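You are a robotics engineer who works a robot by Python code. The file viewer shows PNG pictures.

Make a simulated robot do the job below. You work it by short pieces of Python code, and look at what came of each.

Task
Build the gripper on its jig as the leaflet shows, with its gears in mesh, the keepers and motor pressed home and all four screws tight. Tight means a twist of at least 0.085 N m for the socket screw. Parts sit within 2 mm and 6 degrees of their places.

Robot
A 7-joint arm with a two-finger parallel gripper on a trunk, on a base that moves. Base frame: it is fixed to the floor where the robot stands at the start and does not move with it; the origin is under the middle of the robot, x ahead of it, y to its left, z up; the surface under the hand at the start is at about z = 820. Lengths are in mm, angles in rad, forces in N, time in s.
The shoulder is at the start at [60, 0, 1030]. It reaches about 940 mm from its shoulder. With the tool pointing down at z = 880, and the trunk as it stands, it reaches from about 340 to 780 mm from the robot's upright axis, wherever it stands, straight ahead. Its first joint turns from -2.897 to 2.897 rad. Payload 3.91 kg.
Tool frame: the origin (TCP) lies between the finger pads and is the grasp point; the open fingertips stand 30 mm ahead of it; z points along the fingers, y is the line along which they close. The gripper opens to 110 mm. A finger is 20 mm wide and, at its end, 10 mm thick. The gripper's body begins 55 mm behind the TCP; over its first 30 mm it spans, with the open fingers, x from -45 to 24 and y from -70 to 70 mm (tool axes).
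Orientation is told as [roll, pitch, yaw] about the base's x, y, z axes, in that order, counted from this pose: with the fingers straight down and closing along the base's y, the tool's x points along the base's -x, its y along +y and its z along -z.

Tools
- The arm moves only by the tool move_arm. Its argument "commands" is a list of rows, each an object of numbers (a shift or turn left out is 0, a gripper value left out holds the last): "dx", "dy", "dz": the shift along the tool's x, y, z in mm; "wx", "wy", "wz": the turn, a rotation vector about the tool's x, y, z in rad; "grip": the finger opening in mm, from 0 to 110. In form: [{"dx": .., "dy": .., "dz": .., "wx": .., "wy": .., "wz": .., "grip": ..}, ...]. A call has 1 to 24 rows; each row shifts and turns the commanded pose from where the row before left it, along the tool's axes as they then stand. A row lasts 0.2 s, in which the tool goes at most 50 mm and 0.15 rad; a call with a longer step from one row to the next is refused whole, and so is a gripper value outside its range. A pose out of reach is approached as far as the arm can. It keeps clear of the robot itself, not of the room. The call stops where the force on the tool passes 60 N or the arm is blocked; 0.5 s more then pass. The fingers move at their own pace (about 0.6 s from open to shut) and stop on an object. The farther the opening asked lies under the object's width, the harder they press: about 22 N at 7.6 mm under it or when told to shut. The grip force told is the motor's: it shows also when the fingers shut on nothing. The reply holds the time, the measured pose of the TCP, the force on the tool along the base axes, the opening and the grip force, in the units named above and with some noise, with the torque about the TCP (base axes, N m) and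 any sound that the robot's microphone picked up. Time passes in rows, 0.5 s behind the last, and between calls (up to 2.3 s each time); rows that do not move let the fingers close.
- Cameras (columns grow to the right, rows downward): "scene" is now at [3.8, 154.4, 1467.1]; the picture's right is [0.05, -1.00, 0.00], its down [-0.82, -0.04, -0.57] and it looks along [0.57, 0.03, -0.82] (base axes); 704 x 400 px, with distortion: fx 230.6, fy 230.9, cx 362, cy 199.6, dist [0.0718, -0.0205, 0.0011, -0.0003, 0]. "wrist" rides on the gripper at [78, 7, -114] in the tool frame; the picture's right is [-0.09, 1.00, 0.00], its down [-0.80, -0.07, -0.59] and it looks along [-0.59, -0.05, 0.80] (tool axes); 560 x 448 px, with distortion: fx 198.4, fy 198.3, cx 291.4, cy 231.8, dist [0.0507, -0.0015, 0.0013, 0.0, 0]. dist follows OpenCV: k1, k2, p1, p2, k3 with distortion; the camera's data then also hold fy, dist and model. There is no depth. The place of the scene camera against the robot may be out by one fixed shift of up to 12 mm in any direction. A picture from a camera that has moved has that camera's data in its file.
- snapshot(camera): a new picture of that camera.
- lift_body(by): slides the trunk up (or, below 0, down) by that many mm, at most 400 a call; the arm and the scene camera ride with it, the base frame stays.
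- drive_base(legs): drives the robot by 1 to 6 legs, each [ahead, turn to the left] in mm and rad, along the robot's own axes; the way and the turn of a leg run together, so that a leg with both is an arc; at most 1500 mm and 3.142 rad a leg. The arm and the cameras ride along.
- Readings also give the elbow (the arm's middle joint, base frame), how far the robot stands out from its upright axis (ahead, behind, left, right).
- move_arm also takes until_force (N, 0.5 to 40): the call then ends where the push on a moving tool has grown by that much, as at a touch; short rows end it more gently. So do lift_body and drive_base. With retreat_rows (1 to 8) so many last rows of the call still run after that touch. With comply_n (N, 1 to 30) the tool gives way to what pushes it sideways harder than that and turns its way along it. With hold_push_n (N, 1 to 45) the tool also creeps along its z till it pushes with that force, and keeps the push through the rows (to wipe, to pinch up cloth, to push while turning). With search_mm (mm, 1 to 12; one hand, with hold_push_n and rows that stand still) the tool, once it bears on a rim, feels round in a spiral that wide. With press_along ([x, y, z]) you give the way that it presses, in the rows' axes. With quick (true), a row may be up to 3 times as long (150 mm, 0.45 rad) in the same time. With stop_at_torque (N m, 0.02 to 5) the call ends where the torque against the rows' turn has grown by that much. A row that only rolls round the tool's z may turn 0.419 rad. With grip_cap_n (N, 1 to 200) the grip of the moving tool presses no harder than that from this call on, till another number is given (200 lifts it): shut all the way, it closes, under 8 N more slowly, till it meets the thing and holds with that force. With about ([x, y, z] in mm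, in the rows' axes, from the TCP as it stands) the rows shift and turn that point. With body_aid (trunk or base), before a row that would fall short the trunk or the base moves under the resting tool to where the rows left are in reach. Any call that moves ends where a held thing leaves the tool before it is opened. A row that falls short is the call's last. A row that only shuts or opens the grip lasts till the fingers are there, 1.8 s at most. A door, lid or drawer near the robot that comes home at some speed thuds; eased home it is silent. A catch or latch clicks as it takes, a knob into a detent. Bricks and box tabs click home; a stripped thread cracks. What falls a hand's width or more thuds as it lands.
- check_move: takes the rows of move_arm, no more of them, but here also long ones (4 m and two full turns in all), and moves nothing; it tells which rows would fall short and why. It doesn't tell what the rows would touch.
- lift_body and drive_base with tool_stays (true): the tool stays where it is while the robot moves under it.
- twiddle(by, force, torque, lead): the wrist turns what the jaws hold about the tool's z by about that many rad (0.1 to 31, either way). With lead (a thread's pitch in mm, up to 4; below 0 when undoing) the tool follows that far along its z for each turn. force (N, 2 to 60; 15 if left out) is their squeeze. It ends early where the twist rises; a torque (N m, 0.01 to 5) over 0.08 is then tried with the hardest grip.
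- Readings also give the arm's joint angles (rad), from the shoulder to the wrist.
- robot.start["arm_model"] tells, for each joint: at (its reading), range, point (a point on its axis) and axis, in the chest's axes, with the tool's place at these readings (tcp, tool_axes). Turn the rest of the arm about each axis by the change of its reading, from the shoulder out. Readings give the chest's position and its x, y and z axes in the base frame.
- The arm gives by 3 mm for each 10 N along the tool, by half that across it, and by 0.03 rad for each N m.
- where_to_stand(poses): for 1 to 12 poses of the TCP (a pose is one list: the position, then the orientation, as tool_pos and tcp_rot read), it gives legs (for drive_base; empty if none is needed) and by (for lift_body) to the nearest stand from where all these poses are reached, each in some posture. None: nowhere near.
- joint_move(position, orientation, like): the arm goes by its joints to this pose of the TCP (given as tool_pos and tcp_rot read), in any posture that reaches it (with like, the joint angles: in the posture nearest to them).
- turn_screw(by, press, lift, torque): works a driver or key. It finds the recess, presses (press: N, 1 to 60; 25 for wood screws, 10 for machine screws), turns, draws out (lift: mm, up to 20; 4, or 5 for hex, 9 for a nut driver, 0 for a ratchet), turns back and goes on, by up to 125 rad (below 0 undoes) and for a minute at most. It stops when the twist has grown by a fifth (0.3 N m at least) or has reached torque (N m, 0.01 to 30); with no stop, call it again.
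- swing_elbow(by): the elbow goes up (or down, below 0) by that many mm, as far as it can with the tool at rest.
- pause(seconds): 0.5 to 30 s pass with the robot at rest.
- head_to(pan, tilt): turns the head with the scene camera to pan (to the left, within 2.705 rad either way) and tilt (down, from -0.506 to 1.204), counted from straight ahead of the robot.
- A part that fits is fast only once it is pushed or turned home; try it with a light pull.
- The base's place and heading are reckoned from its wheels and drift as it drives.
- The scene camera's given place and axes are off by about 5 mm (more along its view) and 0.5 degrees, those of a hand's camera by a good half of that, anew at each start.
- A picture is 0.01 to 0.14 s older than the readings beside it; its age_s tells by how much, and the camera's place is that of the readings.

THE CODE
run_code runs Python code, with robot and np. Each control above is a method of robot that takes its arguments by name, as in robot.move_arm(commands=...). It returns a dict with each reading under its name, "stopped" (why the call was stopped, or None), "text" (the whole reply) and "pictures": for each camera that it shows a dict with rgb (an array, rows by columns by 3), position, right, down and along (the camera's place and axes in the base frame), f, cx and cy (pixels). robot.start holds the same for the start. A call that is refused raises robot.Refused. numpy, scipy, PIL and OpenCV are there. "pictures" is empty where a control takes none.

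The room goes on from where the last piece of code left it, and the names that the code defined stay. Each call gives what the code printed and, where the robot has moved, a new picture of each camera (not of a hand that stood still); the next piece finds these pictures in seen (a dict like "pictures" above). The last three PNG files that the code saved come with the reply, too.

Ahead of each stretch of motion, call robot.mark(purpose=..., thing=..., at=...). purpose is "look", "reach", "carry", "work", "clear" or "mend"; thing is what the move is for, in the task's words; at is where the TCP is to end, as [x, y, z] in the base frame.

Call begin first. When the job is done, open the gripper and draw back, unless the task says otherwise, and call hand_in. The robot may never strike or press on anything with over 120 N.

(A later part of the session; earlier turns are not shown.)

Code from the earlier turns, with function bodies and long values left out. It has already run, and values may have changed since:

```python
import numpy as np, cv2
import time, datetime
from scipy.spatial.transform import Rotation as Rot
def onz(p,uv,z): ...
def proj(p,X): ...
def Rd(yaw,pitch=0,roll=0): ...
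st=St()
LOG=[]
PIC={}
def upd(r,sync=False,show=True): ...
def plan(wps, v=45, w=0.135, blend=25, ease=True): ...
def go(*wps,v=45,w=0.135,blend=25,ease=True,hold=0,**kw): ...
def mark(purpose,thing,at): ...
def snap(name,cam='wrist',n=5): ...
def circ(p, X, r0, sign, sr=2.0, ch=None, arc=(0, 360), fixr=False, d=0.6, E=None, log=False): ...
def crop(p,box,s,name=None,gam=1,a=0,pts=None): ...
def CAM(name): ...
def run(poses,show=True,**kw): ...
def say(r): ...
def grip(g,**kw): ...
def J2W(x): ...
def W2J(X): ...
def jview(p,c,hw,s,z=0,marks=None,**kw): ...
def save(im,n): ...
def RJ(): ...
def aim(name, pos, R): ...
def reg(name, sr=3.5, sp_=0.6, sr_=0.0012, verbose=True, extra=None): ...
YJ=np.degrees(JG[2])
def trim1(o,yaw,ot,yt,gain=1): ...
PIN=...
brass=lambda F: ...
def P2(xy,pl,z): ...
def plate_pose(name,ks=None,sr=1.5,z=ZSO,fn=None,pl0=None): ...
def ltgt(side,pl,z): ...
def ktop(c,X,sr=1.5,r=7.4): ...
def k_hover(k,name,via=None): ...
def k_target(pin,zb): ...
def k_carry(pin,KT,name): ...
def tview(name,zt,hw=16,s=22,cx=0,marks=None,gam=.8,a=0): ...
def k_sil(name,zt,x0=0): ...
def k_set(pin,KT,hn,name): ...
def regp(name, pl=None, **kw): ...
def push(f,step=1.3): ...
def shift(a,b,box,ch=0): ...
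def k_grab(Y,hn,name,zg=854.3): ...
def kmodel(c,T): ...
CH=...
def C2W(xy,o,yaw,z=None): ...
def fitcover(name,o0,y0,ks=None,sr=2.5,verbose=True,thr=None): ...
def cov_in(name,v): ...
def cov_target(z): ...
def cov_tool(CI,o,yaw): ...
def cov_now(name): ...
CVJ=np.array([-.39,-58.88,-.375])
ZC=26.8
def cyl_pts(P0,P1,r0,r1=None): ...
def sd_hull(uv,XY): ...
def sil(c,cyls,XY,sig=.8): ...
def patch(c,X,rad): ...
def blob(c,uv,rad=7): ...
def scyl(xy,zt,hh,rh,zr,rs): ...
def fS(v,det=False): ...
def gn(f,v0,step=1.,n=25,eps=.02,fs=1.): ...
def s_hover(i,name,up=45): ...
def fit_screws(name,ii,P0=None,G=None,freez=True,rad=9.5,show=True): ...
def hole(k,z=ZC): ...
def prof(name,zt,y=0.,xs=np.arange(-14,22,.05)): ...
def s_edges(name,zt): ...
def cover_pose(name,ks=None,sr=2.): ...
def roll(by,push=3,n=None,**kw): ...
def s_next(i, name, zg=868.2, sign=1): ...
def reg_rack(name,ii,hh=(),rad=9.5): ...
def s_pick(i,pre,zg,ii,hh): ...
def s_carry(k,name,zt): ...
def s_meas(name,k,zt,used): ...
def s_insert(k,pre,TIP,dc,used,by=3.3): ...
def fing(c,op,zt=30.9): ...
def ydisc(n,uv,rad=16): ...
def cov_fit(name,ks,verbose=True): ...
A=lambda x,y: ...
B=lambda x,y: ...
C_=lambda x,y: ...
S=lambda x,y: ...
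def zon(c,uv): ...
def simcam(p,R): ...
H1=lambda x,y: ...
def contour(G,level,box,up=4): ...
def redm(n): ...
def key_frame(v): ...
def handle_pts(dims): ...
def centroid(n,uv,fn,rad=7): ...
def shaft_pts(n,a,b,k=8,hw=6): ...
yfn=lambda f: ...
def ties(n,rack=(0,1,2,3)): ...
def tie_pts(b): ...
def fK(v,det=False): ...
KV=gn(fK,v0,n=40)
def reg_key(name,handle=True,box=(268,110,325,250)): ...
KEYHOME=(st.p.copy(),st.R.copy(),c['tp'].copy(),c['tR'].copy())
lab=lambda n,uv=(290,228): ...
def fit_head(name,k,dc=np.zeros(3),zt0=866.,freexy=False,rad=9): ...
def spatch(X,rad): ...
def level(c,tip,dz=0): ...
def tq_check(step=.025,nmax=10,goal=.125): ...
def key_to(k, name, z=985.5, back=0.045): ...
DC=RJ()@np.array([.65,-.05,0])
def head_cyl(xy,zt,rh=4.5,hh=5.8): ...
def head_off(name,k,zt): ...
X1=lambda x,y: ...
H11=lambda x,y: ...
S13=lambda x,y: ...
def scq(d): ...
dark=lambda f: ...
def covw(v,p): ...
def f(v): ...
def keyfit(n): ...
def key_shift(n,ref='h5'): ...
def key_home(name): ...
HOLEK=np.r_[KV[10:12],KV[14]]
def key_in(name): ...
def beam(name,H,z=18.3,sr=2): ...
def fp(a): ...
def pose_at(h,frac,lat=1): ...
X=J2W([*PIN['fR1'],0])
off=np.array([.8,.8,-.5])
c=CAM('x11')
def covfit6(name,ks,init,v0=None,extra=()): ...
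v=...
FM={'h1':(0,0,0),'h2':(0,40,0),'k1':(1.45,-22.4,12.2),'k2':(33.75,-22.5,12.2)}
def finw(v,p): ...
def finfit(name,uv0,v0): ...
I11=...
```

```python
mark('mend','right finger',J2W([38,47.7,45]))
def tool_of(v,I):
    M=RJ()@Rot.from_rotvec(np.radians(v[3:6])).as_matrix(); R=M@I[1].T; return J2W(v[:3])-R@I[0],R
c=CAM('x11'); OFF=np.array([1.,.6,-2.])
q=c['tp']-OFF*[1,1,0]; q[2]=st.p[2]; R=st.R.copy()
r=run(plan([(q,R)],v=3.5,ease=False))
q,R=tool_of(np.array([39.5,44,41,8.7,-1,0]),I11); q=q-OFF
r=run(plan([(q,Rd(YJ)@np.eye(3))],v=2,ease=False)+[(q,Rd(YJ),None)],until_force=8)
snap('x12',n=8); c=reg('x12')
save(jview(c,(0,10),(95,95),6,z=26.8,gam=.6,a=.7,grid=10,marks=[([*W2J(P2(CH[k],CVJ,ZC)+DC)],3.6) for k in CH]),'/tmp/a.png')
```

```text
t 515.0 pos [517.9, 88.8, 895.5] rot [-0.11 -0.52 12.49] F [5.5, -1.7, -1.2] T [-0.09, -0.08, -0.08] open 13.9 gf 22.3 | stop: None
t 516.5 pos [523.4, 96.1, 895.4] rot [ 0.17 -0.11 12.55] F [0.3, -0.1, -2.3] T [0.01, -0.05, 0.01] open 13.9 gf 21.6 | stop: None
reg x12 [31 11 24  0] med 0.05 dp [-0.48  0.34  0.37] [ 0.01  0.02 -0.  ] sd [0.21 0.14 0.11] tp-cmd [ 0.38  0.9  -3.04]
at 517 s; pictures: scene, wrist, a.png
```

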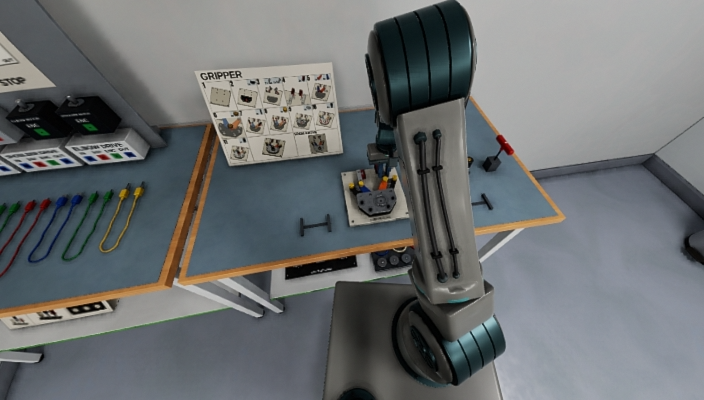

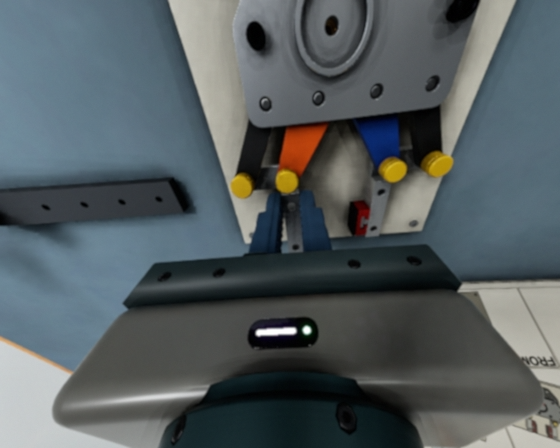

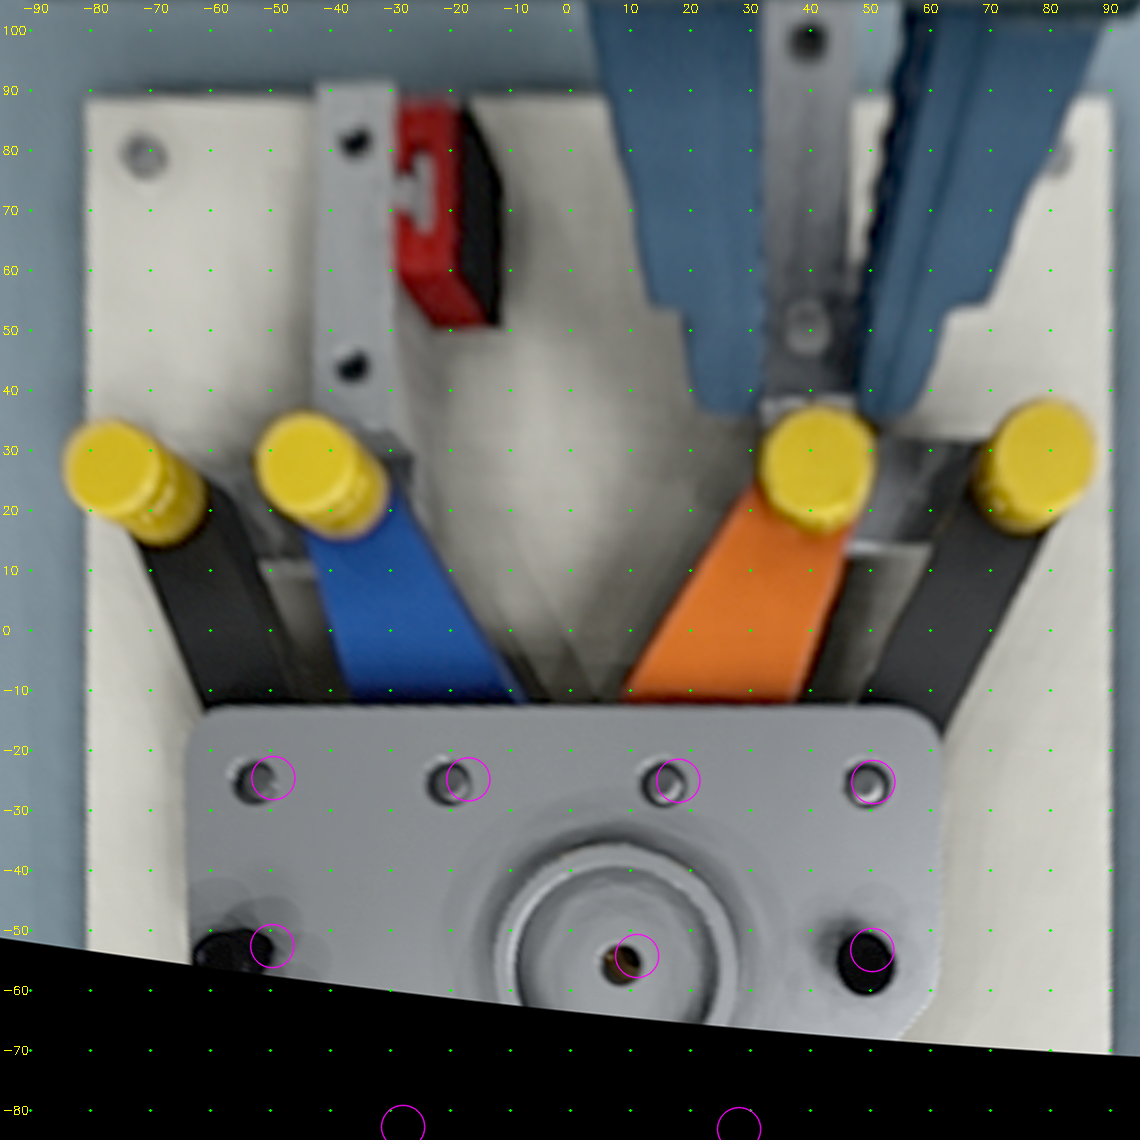

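```python
v=covfit6('x12',['pL2','pL1','pR1','pR2','m'],dict(pL2=(-52.5,-25.5),pL1=(-20,-25.7),pR1=(15.6,-25.7),pR2=(49.5,-25.7),m=(8.5,-55.6)))
for s in (-1,1): print('dowel hole bottom',W2J(covw(v,[32*s,0,-26.8])).round(1))
v12,I12=finfit('x12',dict(h1=(290.8,206.2),h2=(295.4,246.6),k1=(286.6,182.6),k2=(241.4,186)),np.array([39.5,43,41,8,0,0.]))
def fin_move(name,I,vt,v=1.8,f=8,hold=1):
    c=CAM(name); q,R=tool_of(np.array(vt,float),I); p0,Rc0=PIC[name]['cmd']; D=R@c['tR'].T; q=q+(p0-c['tp']); R=D@Rc0
    return run(plan([(q,R)],v=v,w=.015,ease=False)+[(q,R,None)]*hold,until_force=f)
r=fin_move('x12',I12,[38.3,46.7,28.5,5,v12[4],0])
snap('x13',n=8); c=reg('x13')
v13,I13=finfit('x13',dict(h1=(290.8,206.2),h2=(295.4,246.6),k1=(286.6,182.6),k2=(241.4,186)),np.array([38.3,46.7,28.5,5,0,0.]))
save(jview(c,(0,10),(95,95),6,z=26.8,gam=.6,a=.7,grid=10,marks=[([*W2J(P2(CH[k],CVJ,ZC)+DC)],3.6) for k in CH]),'/tmp/a.png')
```

```text
cover [ -1.57 -60.04  30.37   1.64  -2.62  -0.39] [0.09 0.04 0.58 1.28 0.4  0.06] [-0.   0.  -0.   0.6  0.5  0.6  0.8 -0.3 -1.6 -0.9]
dowel hole bottom [-32.3 -59.    2.1]
dowel hole bottom [ 31.6 -59.5   5.1]
x12 finger [38.94 41.69 40.96  7.21 -1.84  0.11] [0.08 0.2  0.34 0.32 0.57 0.12] [ 0.2 -1.5 -0.2  0.2 -0.1  1.4  0.  -0.7  0.2  1.1  1.7] in tool [-0.73  0.05 25.76]
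t 518.5 pos [526.8, 97.8, 884.7] rot [ 0.4   2.52 12.38] F [-5.0, 0.9, -0.9] T [0.03, 0.15, -0.09] open 13.9 gf 22.0 | stop: None
reg x13 [30 12 23  0] med 0.05 dp [ 0.01 -0.15  0.66] [ 0.01  0.01 -0.05] sd [0.18 0.13 0.1 ] tp-cmd [-0.75  1.16 -1.78]
x13 finger [37.74 47.16 26.82  6.14 -0.19 -0.34] [0.07 0.19 0.35 0.27 0.39 0.1 ] [ 0.5 -1.1 -0.1  0.2 -0.2  0.4  0.  -0.2  0.1  0.2  0.5] in tool [-2.51  0.01 28.63]
at 519 s; pictures: scene, wrist, a.png
```

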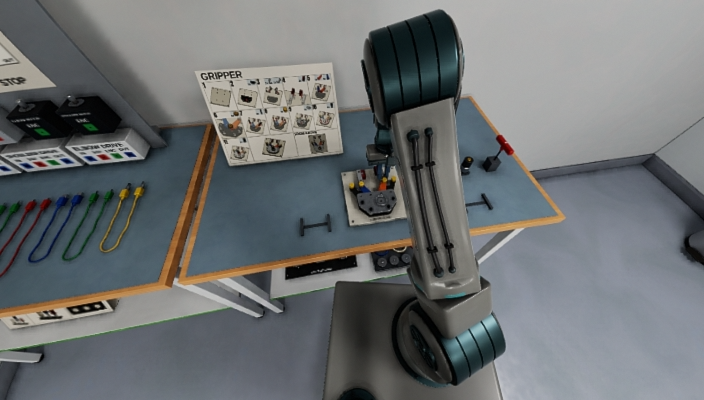

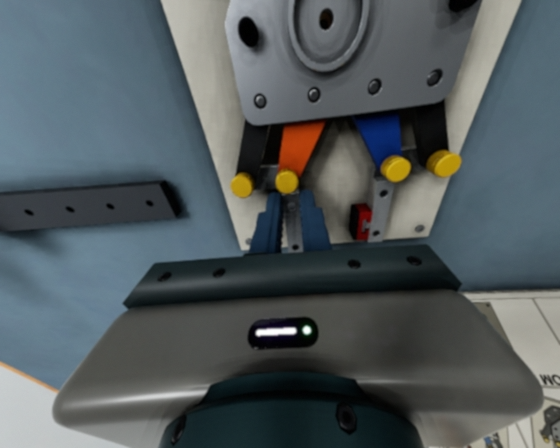

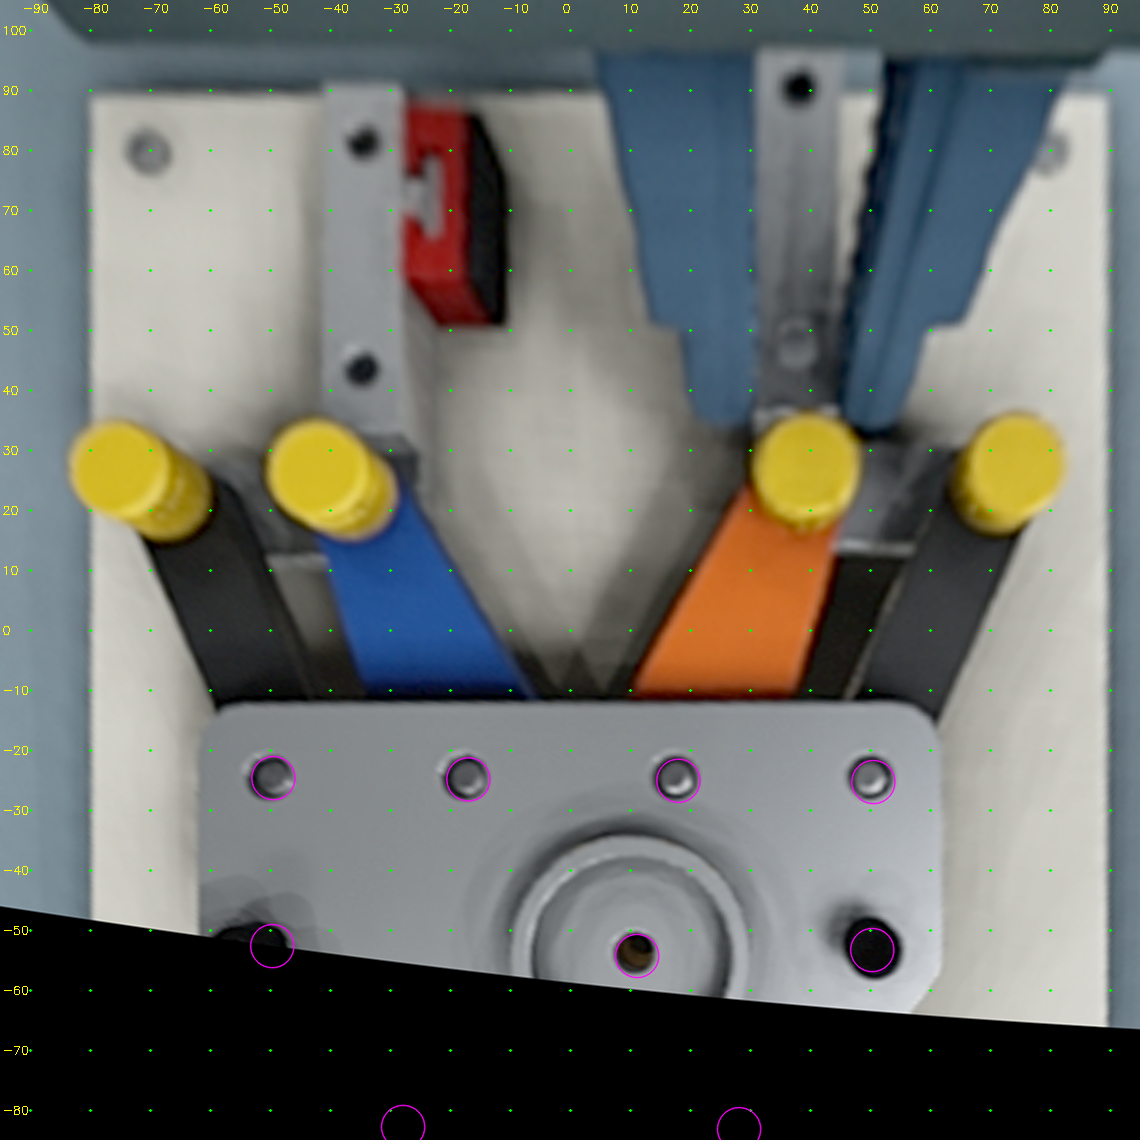

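```python
c=CAM('x13'); p0,Rc0=PIC['x13']['cmd']; ps=[]
for h in [26.5,26.0]+list(np.arange(25,14.4,-1.15)):
    pit=max(0,min(5.2,(h-18.6)*.68)); vt=np.array([38.05,47.75-18.3*np.sin(np.radians(pit)),h,pit,v13[4],0]); q,R=tool_of(vt,I13)
    D=R@c['tR'].T; ps.append((q-np.array([.6,.9,-1.4]),D@Rc0,None))
r=run(ps,until_force=9)
snap('x14',n=8); c=reg('x14')
v14,I14=finfit('x14',dict(h2=(295.4,246.6),k1=(286.6,182.6),k2=(241.4,186)),np.array([38.05,47.7,18.3,0,0,0.]))
save(jview(c,(0,20),(95,85),6,z=18.3,gam=.6,a=.7,grid=10,marks=[([s*38.05,y,18.3],3) for s in (-1,1) for y in (47.7,87.7)]),'/tmp/a.png')
```

```text
t 521.5 pos [531.3, 98.6, 875.5] rot [ 0.23  8.82 12.89] F [-3.8, -1.6, 0.0] T [0.0, 0.06, -0.04] open 13.9 gf 22.4 | stop: stopped in row 12: the force on the tool changed by as much as was asked; the commanded pose now lies on the row's line, as far along as the tool got
reg x14 [31  0 24  0] med 0.04 dp [ 0.06 -0.32 -0.19] [-0.01 -0.01 -0.15] sd [0.6  0.18 0.11] tp-cmd [0.42 0.79 0.8 ]
x14 finger [38.19 46.99 19.65  0.23 -0.32  0.29] [0.07 0.15 0.36 0.28 0.4  0.11] [-0.1  0.  -0.1  0.4 -0.  -0.3  0.2  0.5  0.4] in tool [-1.94  0.04 27.99]
at 522 s; pictures: scene, wrist, a.png
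```

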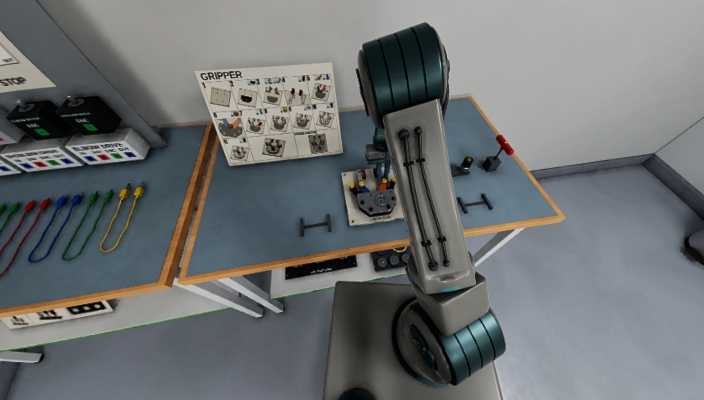

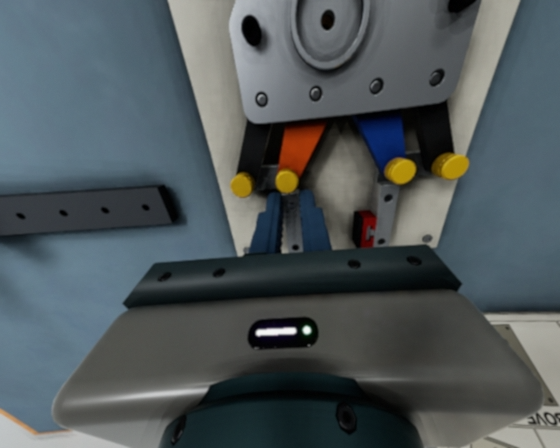

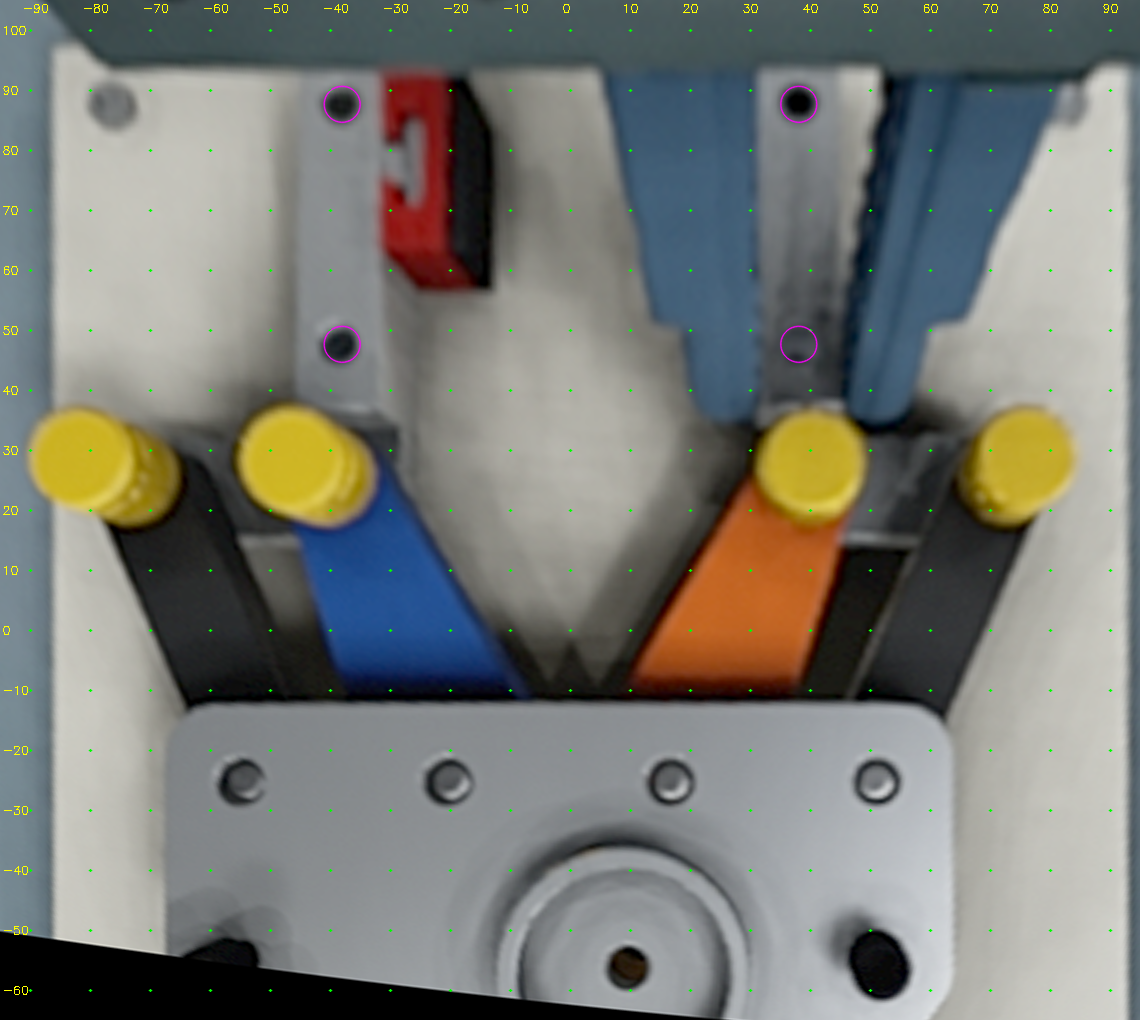

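```python
r=grip(24)
X=J2W([*PIN['fR1'],0]); X[2]=898; mark('mend','keeper',np.r_[X[:2],892])
off=np.array([.6,.8,-.8])
go((st.p+[0,0,14],None),(st.p*[1,1,0]+[0,0,903],Rd(YJ,3)),(X-off,Rd(YJ)),v=18,blend=8,hold=1,until_force=None) if False else None
r=go((st.p+[0,0,14],None),(st.p*[1,1,0]+[0,0,903],Rd(YJ,3)),(X-off,Rd(YJ)),v=18,blend=8,hold=1)
snap('x15',n=10); c=reg('x15'); print(W2J(c['tp']))
print(beam('x15',[(38.05,47.7),(38.05,87.7)]),beam('x15',[(-38.05,47.7),(-38.05,87.7)]))
dc=cov_fit('x15',['m','pR1','pR2','pL1','pL2'])
for k in ('fL2','fL1','fR1','fR2'): print(k,W2J(ktop(c,J2W([*PIN[k],30.5]),sr=3)[0]))
save(jview(c,(0,10),(95,95),6,z=26.8,gam=.6,a=.7,grid=10,marks=[([*W2J(P2(CH[k],CVJ,ZC)+DC)],3.6) for k in CH]),'/tmp/a.png')
```

```text
t 522.1 pos [531.3, 97.9, 876.9] rot [ 0.11  8.31 12.95] F [-0.4, -0.1, -0.4] T [0.01, -0.01, -0.01] open 23.8 gf 0.0 | stop: None
    ['mean force: [-1.2, -0.2, 0.24]']
t 523.5 pos [508.7, 90.8, 899.3] rot [-0.11 -0.17 12.72] F [0.1, -0.1, 0.6] T [-0.03, -0.03, 0.02] open 23.8 gf 0.0 | stop: None
reg x15 [28 10 28  0] med 0.05 dp [-0.99 -0.45  0.22] [-0.03  0.04 -0.06] sd [0.26 0.16 0.12] tp-cmd [ 0.62  0.55 -0.35]
[39.75 25.16 69.75]
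[[38.22 47.91 18.3 ]
 [38.11 87.63 18.3 ]] [[-38.46  47.51  18.3 ]
 [-38.17  87.52  18.3 ]]
   cover [('m', [0.33, 0.6], 6.9), ('pR1', [0.4, 0.3], 5.0), ('pR2', [0.23, 0.55], 5.7), ('pL1', [0.35, 0.18], 5.6), ('pL2', [0.21, -0.0], 5.2)] -> [0.3  0.38 0.  ]
fL2 [-72.72  25.42  30.5 ]
fL1 [-40.09  25.34  30.5 ]
fR1 [39.74 24.54 30.5 ]
fR2 [72.79 24.21 30.5 ]
at 523 s; pictures: scene, wrist, a.png
```

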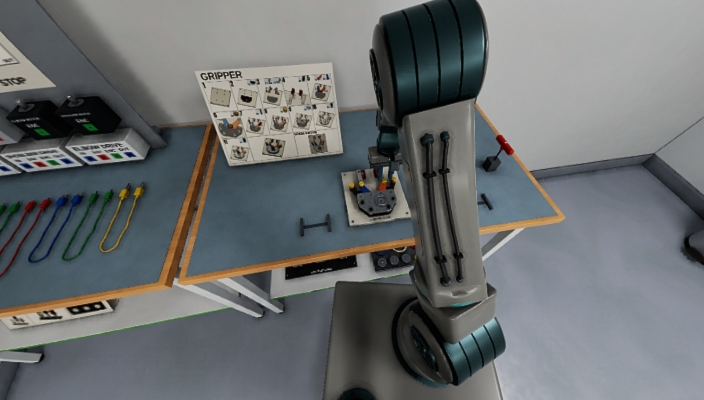

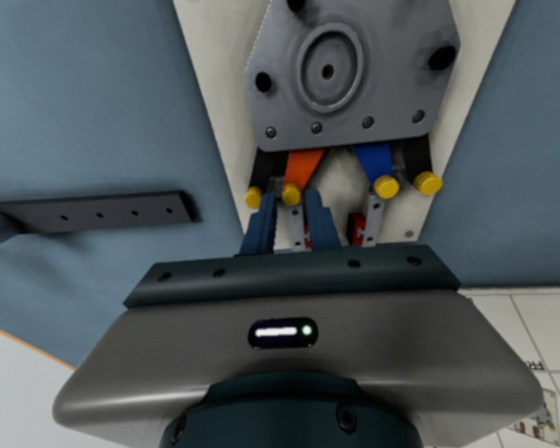

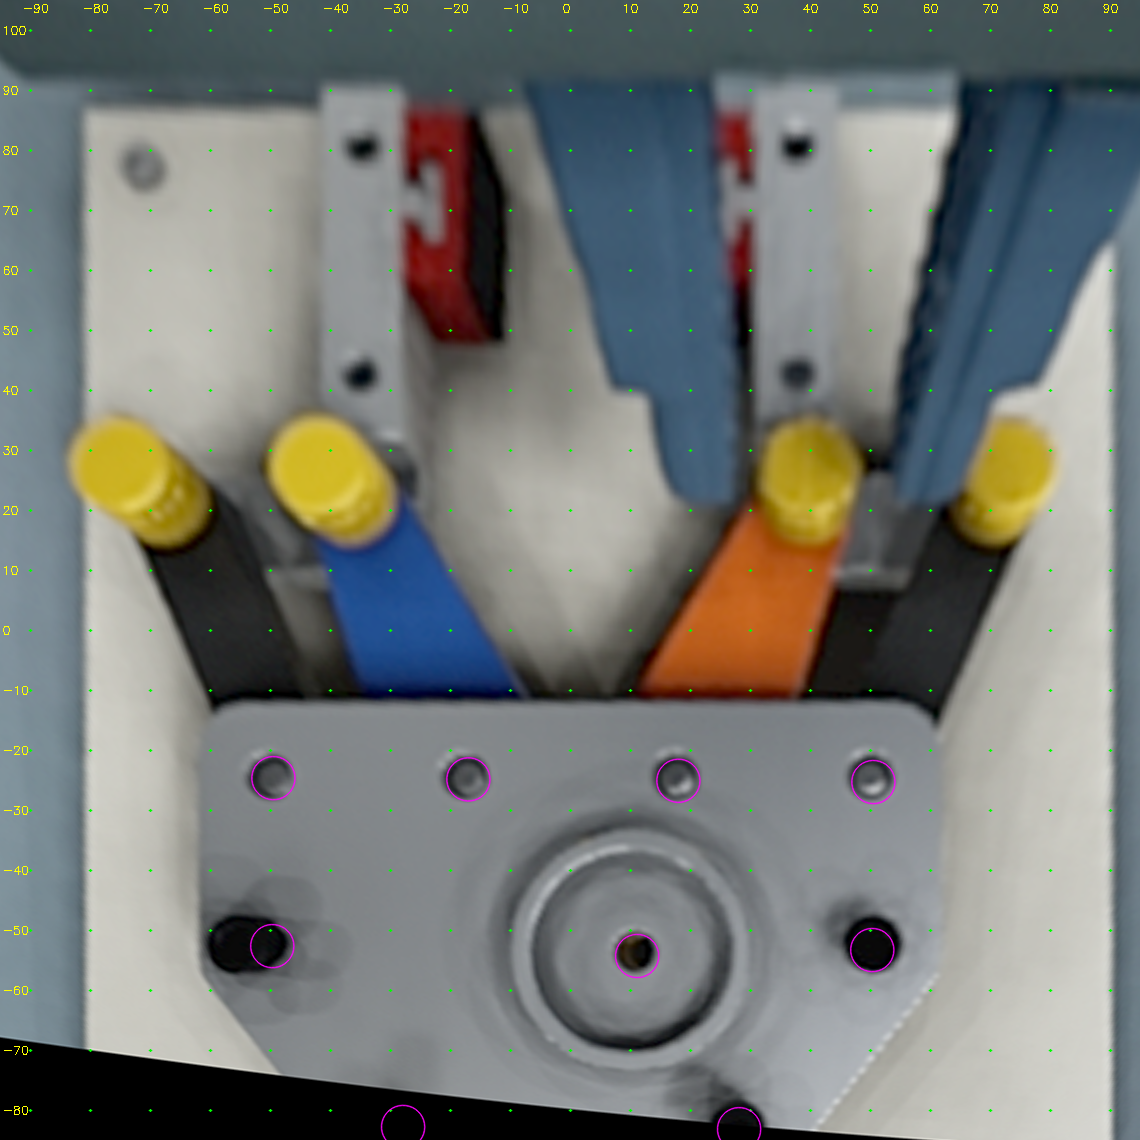

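```python
def k_press(pin,first=False):
    X=J2W([*PIN[pin],0]); X[2]=896.; q=X-np.array([.6,.6,-.5]); R=Rd(YJ); mark('mend','keeper',np.r_[X[:2],892])
    if first: run([(st.p.copy(),R,0)],show=False)
    else: go((st.p+[0,0,9],None),(q+[0,0,4],R),v=30,blend=6,show=False)
    r=run([(q-[0,0,z],R,None) for z in np.arange(0,14,1.3)],until_force=12)
    return 'snap' in r['text']
print(k_press('fR1',True)); print(k_press('fR2'))
```

```text
t 526.7 pos [506.7, 93.2, 893.0] rot [-0.11 -0.17 12.72] F [0.5, 0.0, 1.4] T [-0.02, 0.0, -0.01] open 0.1 gf 17.5 | stop: stopped in row 11: the force on the tool changed by as much as was asked; the commanded pose now lies on the row's line, as far along as the tool got
    ['heard: snap']
True
t 529.8 pos [515.6, 62.2, 892.8] rot [-0.11 -0.06 12.72] F [0.2, 0.0, 1.7] T [0.01, 0.0, 0.02] open 0.1 gf 17.0 | stop: stopped in row 8: the force on the tool changed by as much as was asked; the commanded pose now lies on the row's line, as far along as the tool got
False
at 530 s; pictures: scene, wrist
```

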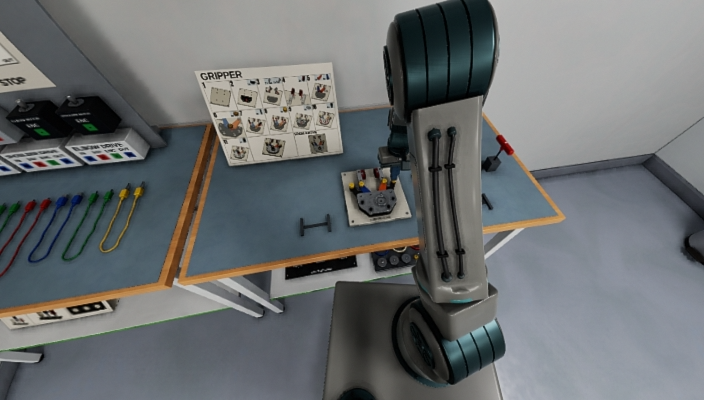

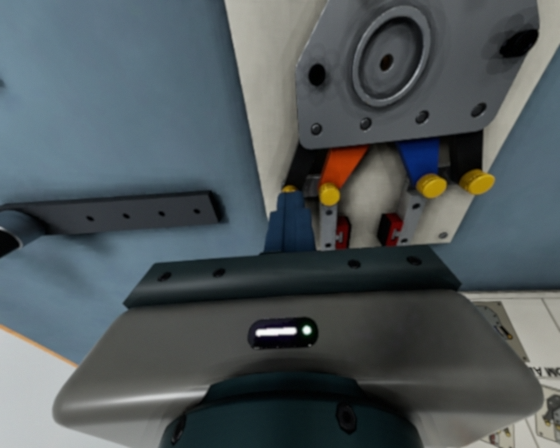

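```python
print([(r['t'],[l for l in r['text'].split('\n') if 'heard' in l]) for r in LOG if 'heard' in r['text']])
print(k_press('fL1')); print(k_press('fL2'))
```

```text
[(169.1, ['heard: snap']), (179.0, ['heard: snap']), (182.1, ['heard: pop']), (204.2, ['heard: snap']), (214.9, ['heard: snap']), (227.6, ['heard: snap']), (508.6, ['heard: pop']), (526.7, ['heard: snap'])]
t 533.7 pos [491.0, 169.5, 893.0] rot [-0.11 -0.06 12.72] F [-0.3, 0.7, 1.6] T [0.04, -0.01, -0.02] open 0.1 gf 17.6 | stop: stopped in row 9: the force on the tool changed by as much as was asked; the commanded pose now lies on the row's line, as far along as the tool got
False
t 537.0 pos [485.3, 201.8, 892.2] rot [-0.11 -0.06 12.72] F [-0.1, -1.3, 1.6] T [0.02, 0.01, 0.04] open 0.1 gf 17.5 | stop: stopped in row 8: the force on the tool changed by as much as was asked; the commanded pose now lies on the row's line, as far along as the tool got
False
at 537 s; pictures: scene, wrist
```

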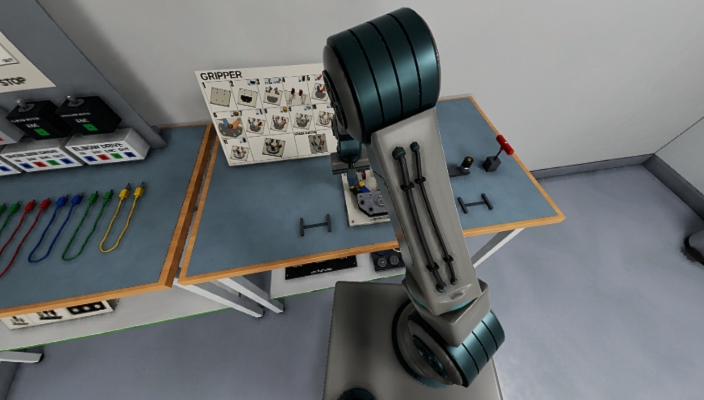

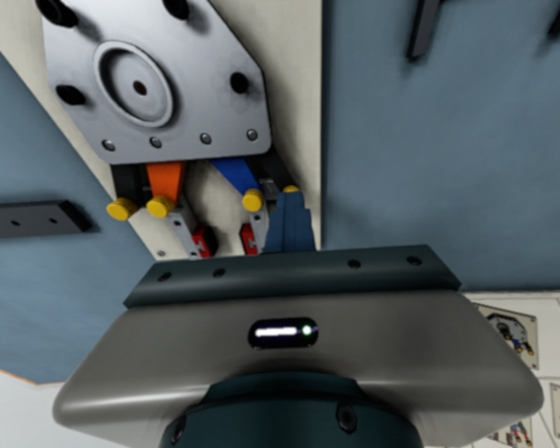

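```python
mark('reach','hex key',KEYHOME[2])
hov=np.r_[KEYHOME[0][:2],978.]; d=(st.p-hov)*[1,1,0]; d/=np.linalg.norm(d)
go((st.p+[0,0,45],None),(hov+[0,0,10]+d*70,KEYHOME[1],36),(hov,KEYHOME[1]),hold=2,blend=30)
snap('y1',n=8); c=reg_key('y1',handle=0)
def key_pose(name,box=(272,122,318,240),vmax=999):
    c=CAM(name); E=contour(redm(name),.3,box); E=E[E[:,1]<vmax]
    def f(v):
        o,M=key_frame([*HOLEK[:2],v[0],v[1],v[2]]); dims=KV[5:10].copy(); dims[4]+=v[3]
        return np.r_[(sd_hull(proj(c,o+handle_pts(dims)@M.T),E)-v[4])/.3*np.sqrt(25/len(E)),v[3]/.3,(v[4]-KV[23])/.3,v[0]/1.,v[1]/1.]
    v=gn(f,[0,0,YJ,0,KV[23]]); print(name,'key lean/yaw',v.round(2)); return key_frame([*HOLEK[:2],*v[:3]]),v
key_pose('h2'); (ko,kM),kv=key_pose('y1'); KC=ko+kM@[0,0,KV[9]-KV[7]/2]; print(KC)
```

```text
t 540.3 pos [614.0, -292.8, 976.7] rot [ 0.17  0.   12.43] F [0.1, 0.6, -0.3] T [-0.01, 0.03, 0.0] open 35.7 gf 0.1 | stop: None
    ['mean force: [0.16, -0.03, -0.1]']
reg_key y1 ['mot', 'r0', 'r1', 'r2', 'r3'] [-0.72 -0.44  0.17 -0.09  0.48  1.31] rms 0.47 tp-cmd [ 1.28  1.35 -1.9 ]
h2 key lean/yaw [-0.19  0.52 12.8   0.11 -0.93]
y1 key lean/yaw [-0.66  0.86 12.5   0.25 -1.16]
[ 613.85 -294.85  930.1 ]
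at 540 s; pictures: scene, wrist
```

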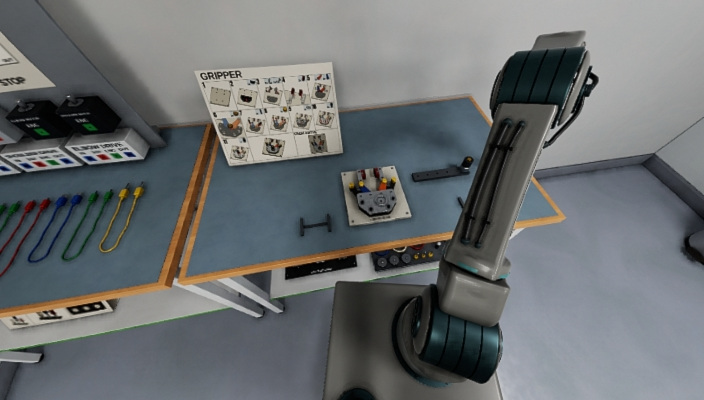

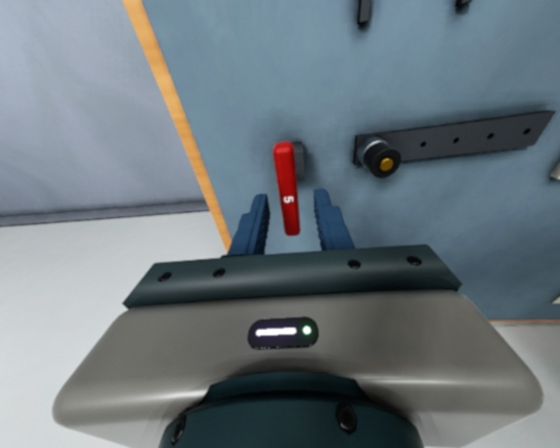

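```python
q,R=aim('y1',np.r_[(KC[:2]+HOLEK[:2])/2,935.3],Rd(kv[2])); q[2]-=.8
run(plan([(q+[0,0,30],R,28),(q,R)],v=22,blend=10)+[(q,R,None)])
snap('y2',n=8); c=reg_key('y2',handle=185)
a,b=c['tR'].T@(KC-c['tp']),c['tR'].T@(ko-kM[:,2]*40-c['tp']); print('handle centre in tool',a,'tip',b)
if np.abs(a[:2]).max()<1.3:
    r=grip(0); snap('y3',n=8); c=reg_key('y3',handle=0)
    KEYHOME=(st.p.copy(),st.R.copy(),c['tp'].copy(),c['tR'].copy()); b=c['tR'].T@(ko-kM[:,2]*40-c['tp']); print('tip',b,key_shift('y3','h4'))
```

```text
t 541.3 pos [614.3, -295.2, 933.0] rot [ 0.17  0.   12.43] F [0.3, -0.9, 0.1] T [0.0, 0.02, 0.0] open 27.8 gf 0.0 | stop: None
reg_key y2 ['mot', 'r1', 'r2', 'r3'] [-0.1   0.54 -0.07 -0.32  0.59  1.52] rms 0.32 tp-cmd [ 1.32  1.12 -2.39]
handle centre in tool [ 0.21 -0.07  3.9 ] tip [ -0.53   0.85 113.  ]
t 541.9 pos [614.4, -295.0, 933.2] rot [ 0.11  0.06 12.72] F [-0.1, 0.5, -0.6] T [0.0, 0.02, -0.01] open 15.4 gf 21.8 | stop: None
    ['mean force: [0.31, 0.35, 0.36]']
reg_key y3 ['mot', 'r1', 'r2', 'r3'] [ 1.39  0.03 -0.04 -0.31 -0.1  -0.06] rms 0.5 tp-cmd [ 1.22  1.02 -2.  ]
tip [ -0.77   0.83 113.39] (array([ 0.15,  1.04, -0.19]), array([0.22, 1.57]))
at 542 s; pictures: scene, wrist
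```

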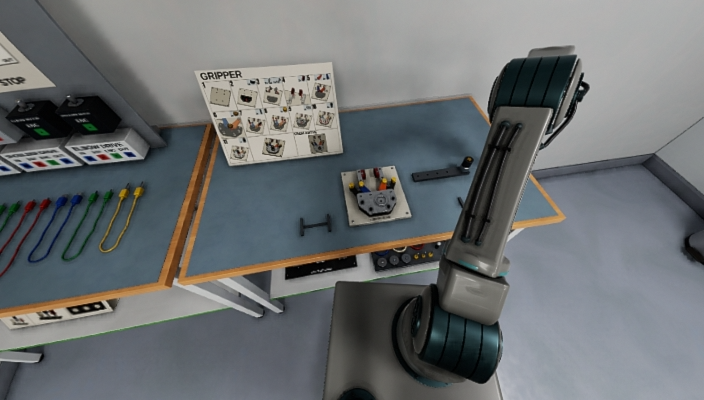

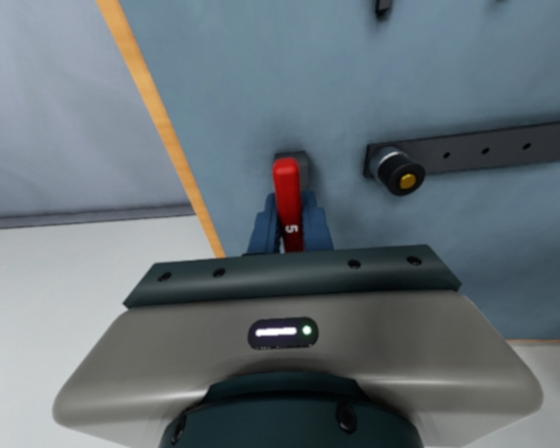

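```python
KTIP=np.array([-.3,.2,112.9]); KT0=KTIP.copy(); DC=RJ()@np.array([.35,.3,0]); R=Rd(YJ)
q=np.r_[(hole('so3')+DC)[:2],984.5]-np.array([.3,-.2,-.6])-R@(KTIP*[1,1,0]); mark('carry','hex key',q)
d=(st.p-q)*[1,1,0]; d/=np.linalg.norm(d)
go((st.p+[0,0,50],None),(st.p+[0,0,92],None),(q+[0,0,28]+d*20,R),(q,R),blend=22,hold=2,v=40)
snap('y4',n=8); c=reg('y4')
HZ={'so1':861.3,'so2':865.5,'so3':865.5,'so4':865.5}
def occluded(c,X,m=7):
    u,v=proj(c,X); return (v>153-m and abs(u-287-(v-160)*.06)<14+m) or (v>188-m and 250-m<u<332+m) or v>240
def cov_off(name,tgt):
    c=CAM(name); D=[];W=[];K=[]
    for k in HZ:
        if k==tgt or occluded(c,hole(k)+[0,0,6]): continue
        v=head_off(name,k,HZ[k]); D.append(v[:2]); W.append(1.); K.append(k)
    for k in ('m','pL2','pL1','pR1','pR2'):
        X=P2(CH[k],CVJ,ZC)+DC
        if occluded(c,X,5): continue
        Y,r_,s_=circ(c,X,3.6 if k[0]=='p' else 3.15,1,sr=1.5)
        if s_>2.8: D.append((Y-X)[:2]); W.append(1.); K.append(k)
    D=np.array(D); print('   ',{k:(RJ()[:2,:2].T@d).round(2).tolist() for k,d in zip(K,D)}); return DC+np.r_[np.median(D,0),0]
dc=cov_off('y4','so3'); X=c['tp']+c['tR']@KTIP; trim1(X,0,np.r_[(hole('so3')+dc)[:2],865.5],0); print(np.degrees(c['tR'][:2,2]))
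save(jview(c,(0,10),(95,110),5,z=26.8,gam=.6,a=.7,marks=[([*W2J(P2(CH[k],CVJ,ZC)+dc)],3.6) for k in CH]),'/tmp/a.png')
```

```text
t 545.8 pos [387.5, 134.7, 985.5] rot [ 0.11  0.06 12.72] F [-0.4, -0.6, -0.2] T [-0.03, -0.01, -0.01] open 15.4 gf 21.7 | stop: None
    ['mean force: [-0.09, 0.03, -0.47]']
reg y4 [33  0 33  0] med 0.06 dp [ 0.1  -0.59  0.8 ] [-0.02 -0.01 -0.03] sd [0.61 0.29 0.19] tp-cmd [-0.03  0.54  1.69]
    {'so1': [-0.6, 0.42], 'so2': [-0.57, 0.31], 'pR2': [-0.22, 0.21]}
   off (jig axes) [-0.35 -0.53  8.39] yaw 0.00
[-0.04  0.05]
at 546 s; pictures: scene, wrist, a.png
```

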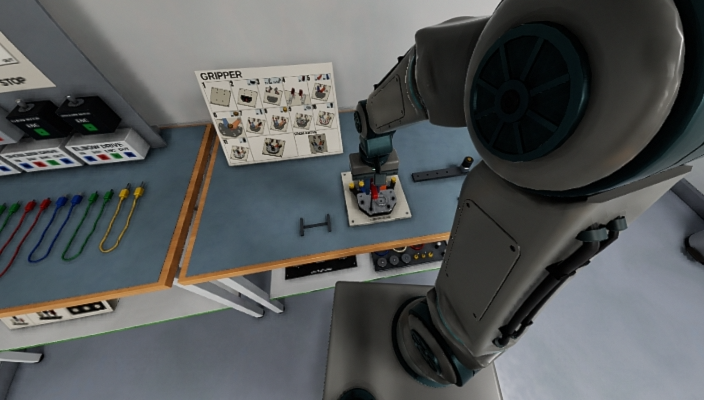

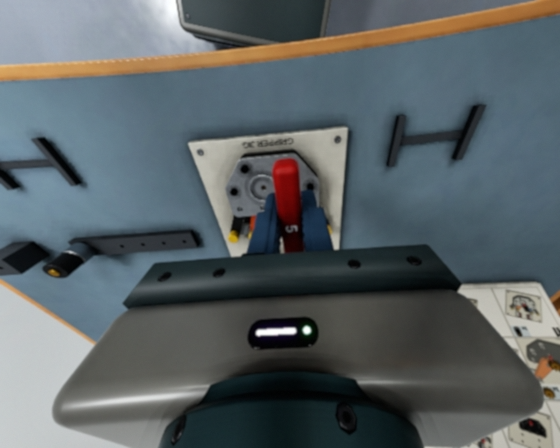

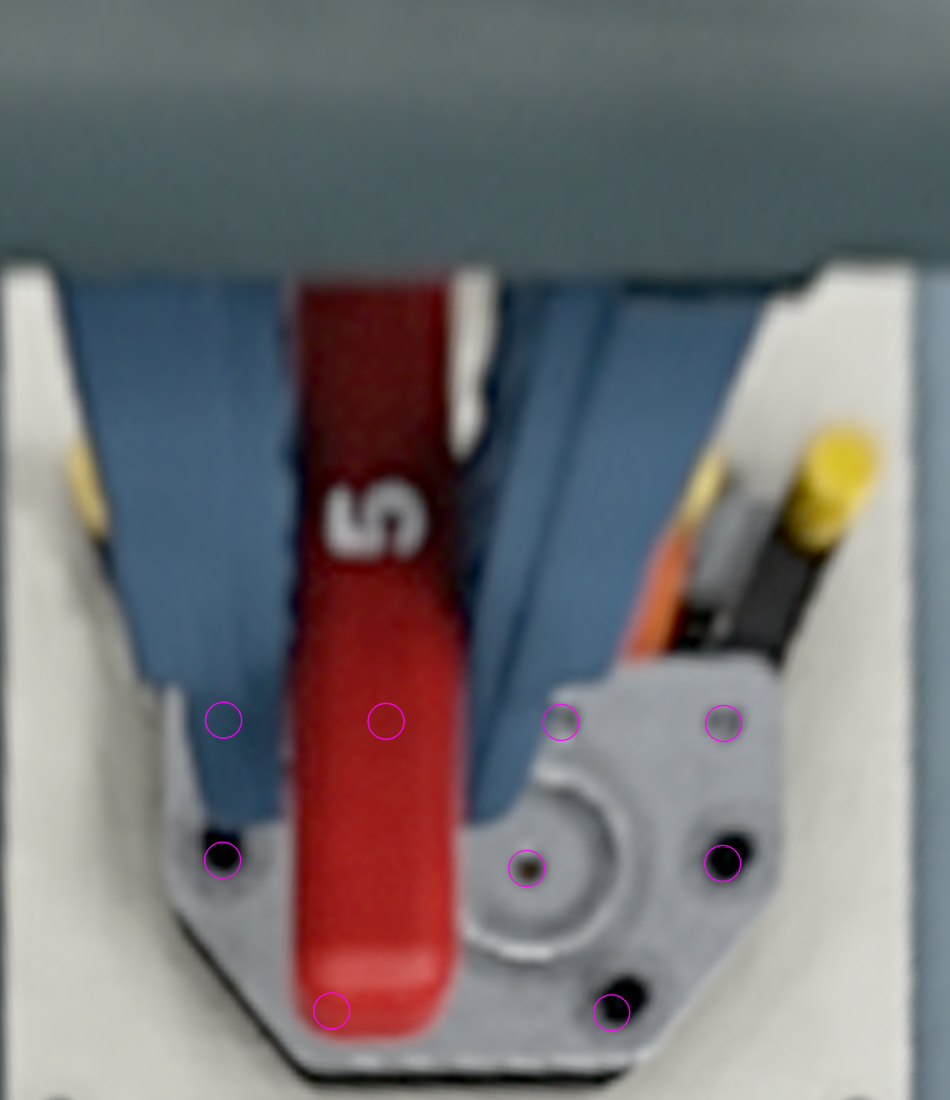

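```python
q,R=trim1(X,0,np.r_[(hole('so3')+dc)[:2],865.5+5],0,gain=.7)
run([(q,R,None)],show=False)
def drive():
    mark('work','screw',np.r_[st.p[:2],971.])
    r=robot.turn_screw(by=60,press=10,lift=5,torque=.14); upd(r,sync=True,show=False); say(r); print(r['joint angles']); return r
r=drive()
snap('y5',n=8); c=reg('y5'); dc=cov_off('y5','so3'); print(c['tR'].T@(np.r_[(hole('so3')+dc)[:2],865.5]-c['tp']),np.degrees(c['tR'][:2,2]))
```

```text
off (jig axes) [-0.35 -0.53  3.39] yaw 0.00
t 615.8 pos [387.4, 134.1, 981.6] rot [   0.11   -0.63 -119.23] F [1.0, -0.3, -0.4] T [-0.01, 0.02, 0.02] open 15.4 gf 21.7 | stop: None
    ['turned: 1.414']
[-0.668, 0.119, -0.288, 2.239, 0.035, 0.798, 2.438]
reg y5 [35 16 21 13] med 0.04 dp [0.08 0.28 0.5 ] [-0.04 -0.01 -0.03] sd [0.21 0.21 0.17] tp-cmd [ 0.72  1.45 -0.21]
    {'so1': [-0.87, 0.81], 'so4': [-0.43, -0.11], 'm': [-0.05, 0.09], 'pL2': [-0.05, -0.72], 'pL1': [-0.17, -0.53], 'pR1': [-0.39, -0.17], 'pR2': [-0.38, -0.03]}
[  0.31  -0.17 115.9 ] [-0.31 -0.66]
at 616 s; pictures: scene, wrist
```

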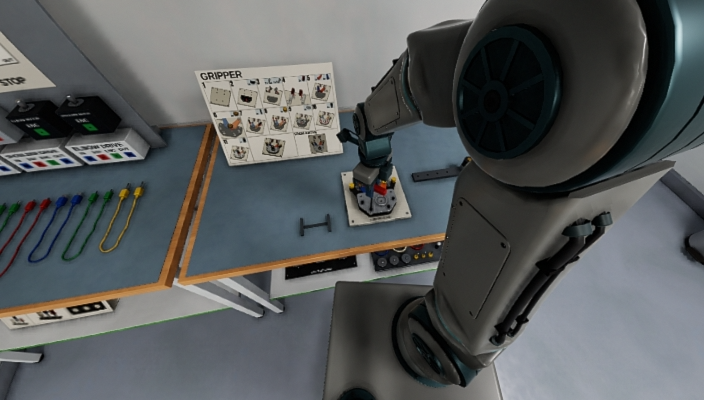

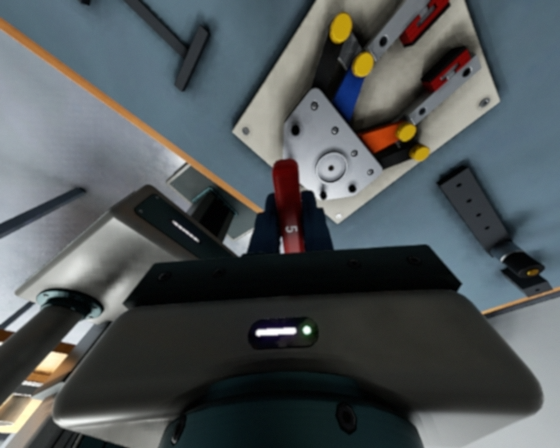

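```python
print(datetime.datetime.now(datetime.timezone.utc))
def again(k,name):
    c=CAM(list(PIC)[-1]); q,R=level(c,KTIP,dz=1.0); run([(q,R,None)],show=False)
    r=drive(); snap(name,n=8); c=reg(name); dc=cov_off(name,k); print('head in tool',c['tR'].T@(np.r_[(hole(k)+dc)[:2],865.5]-c['tp']),np.degrees(c['tR'][:2,2]),'z',c['tp'][2]); return r
r=again('so3','y6')
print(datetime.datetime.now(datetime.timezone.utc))
```

```text
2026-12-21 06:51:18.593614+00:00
t 679.5 pos [386.3, 133.6, 982.4] rot [   0.     -0.57 -116.48] F [0.5, -1.2, -0.9] T [0.02, -0.02, 0.01] open 15.4 gf 21.6 | stop: None
    ['turned: 5.428']
[-0.588, 0.112, -0.208, 2.239, 0.023, 0.801, 2.402]
reg y6 [36 18 21 12] med 0.06 dp [-0.2  -0.91  1.45] [-0.14  0.02 -0.03] sd [0.23 0.32 0.2 ] tp-cmd [0.95 1.2  0.64]
    {'so1': [-0.7, 0.61], 'so4': [-0.39, -0.28], 'm': [0.09, -0.01], 'pL2': [-0.06, -0.97], 'pL1': [-0.12, -0.63], 'pR1': [-0.33, -0.29], 'pR2': [-0.44, 0.05]}
head in tool [  1.01   0.17 117.54] [-0.25 -0.55] z 983.0422412290686
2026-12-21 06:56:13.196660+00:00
at 680 s; pictures: scene, wrist
```

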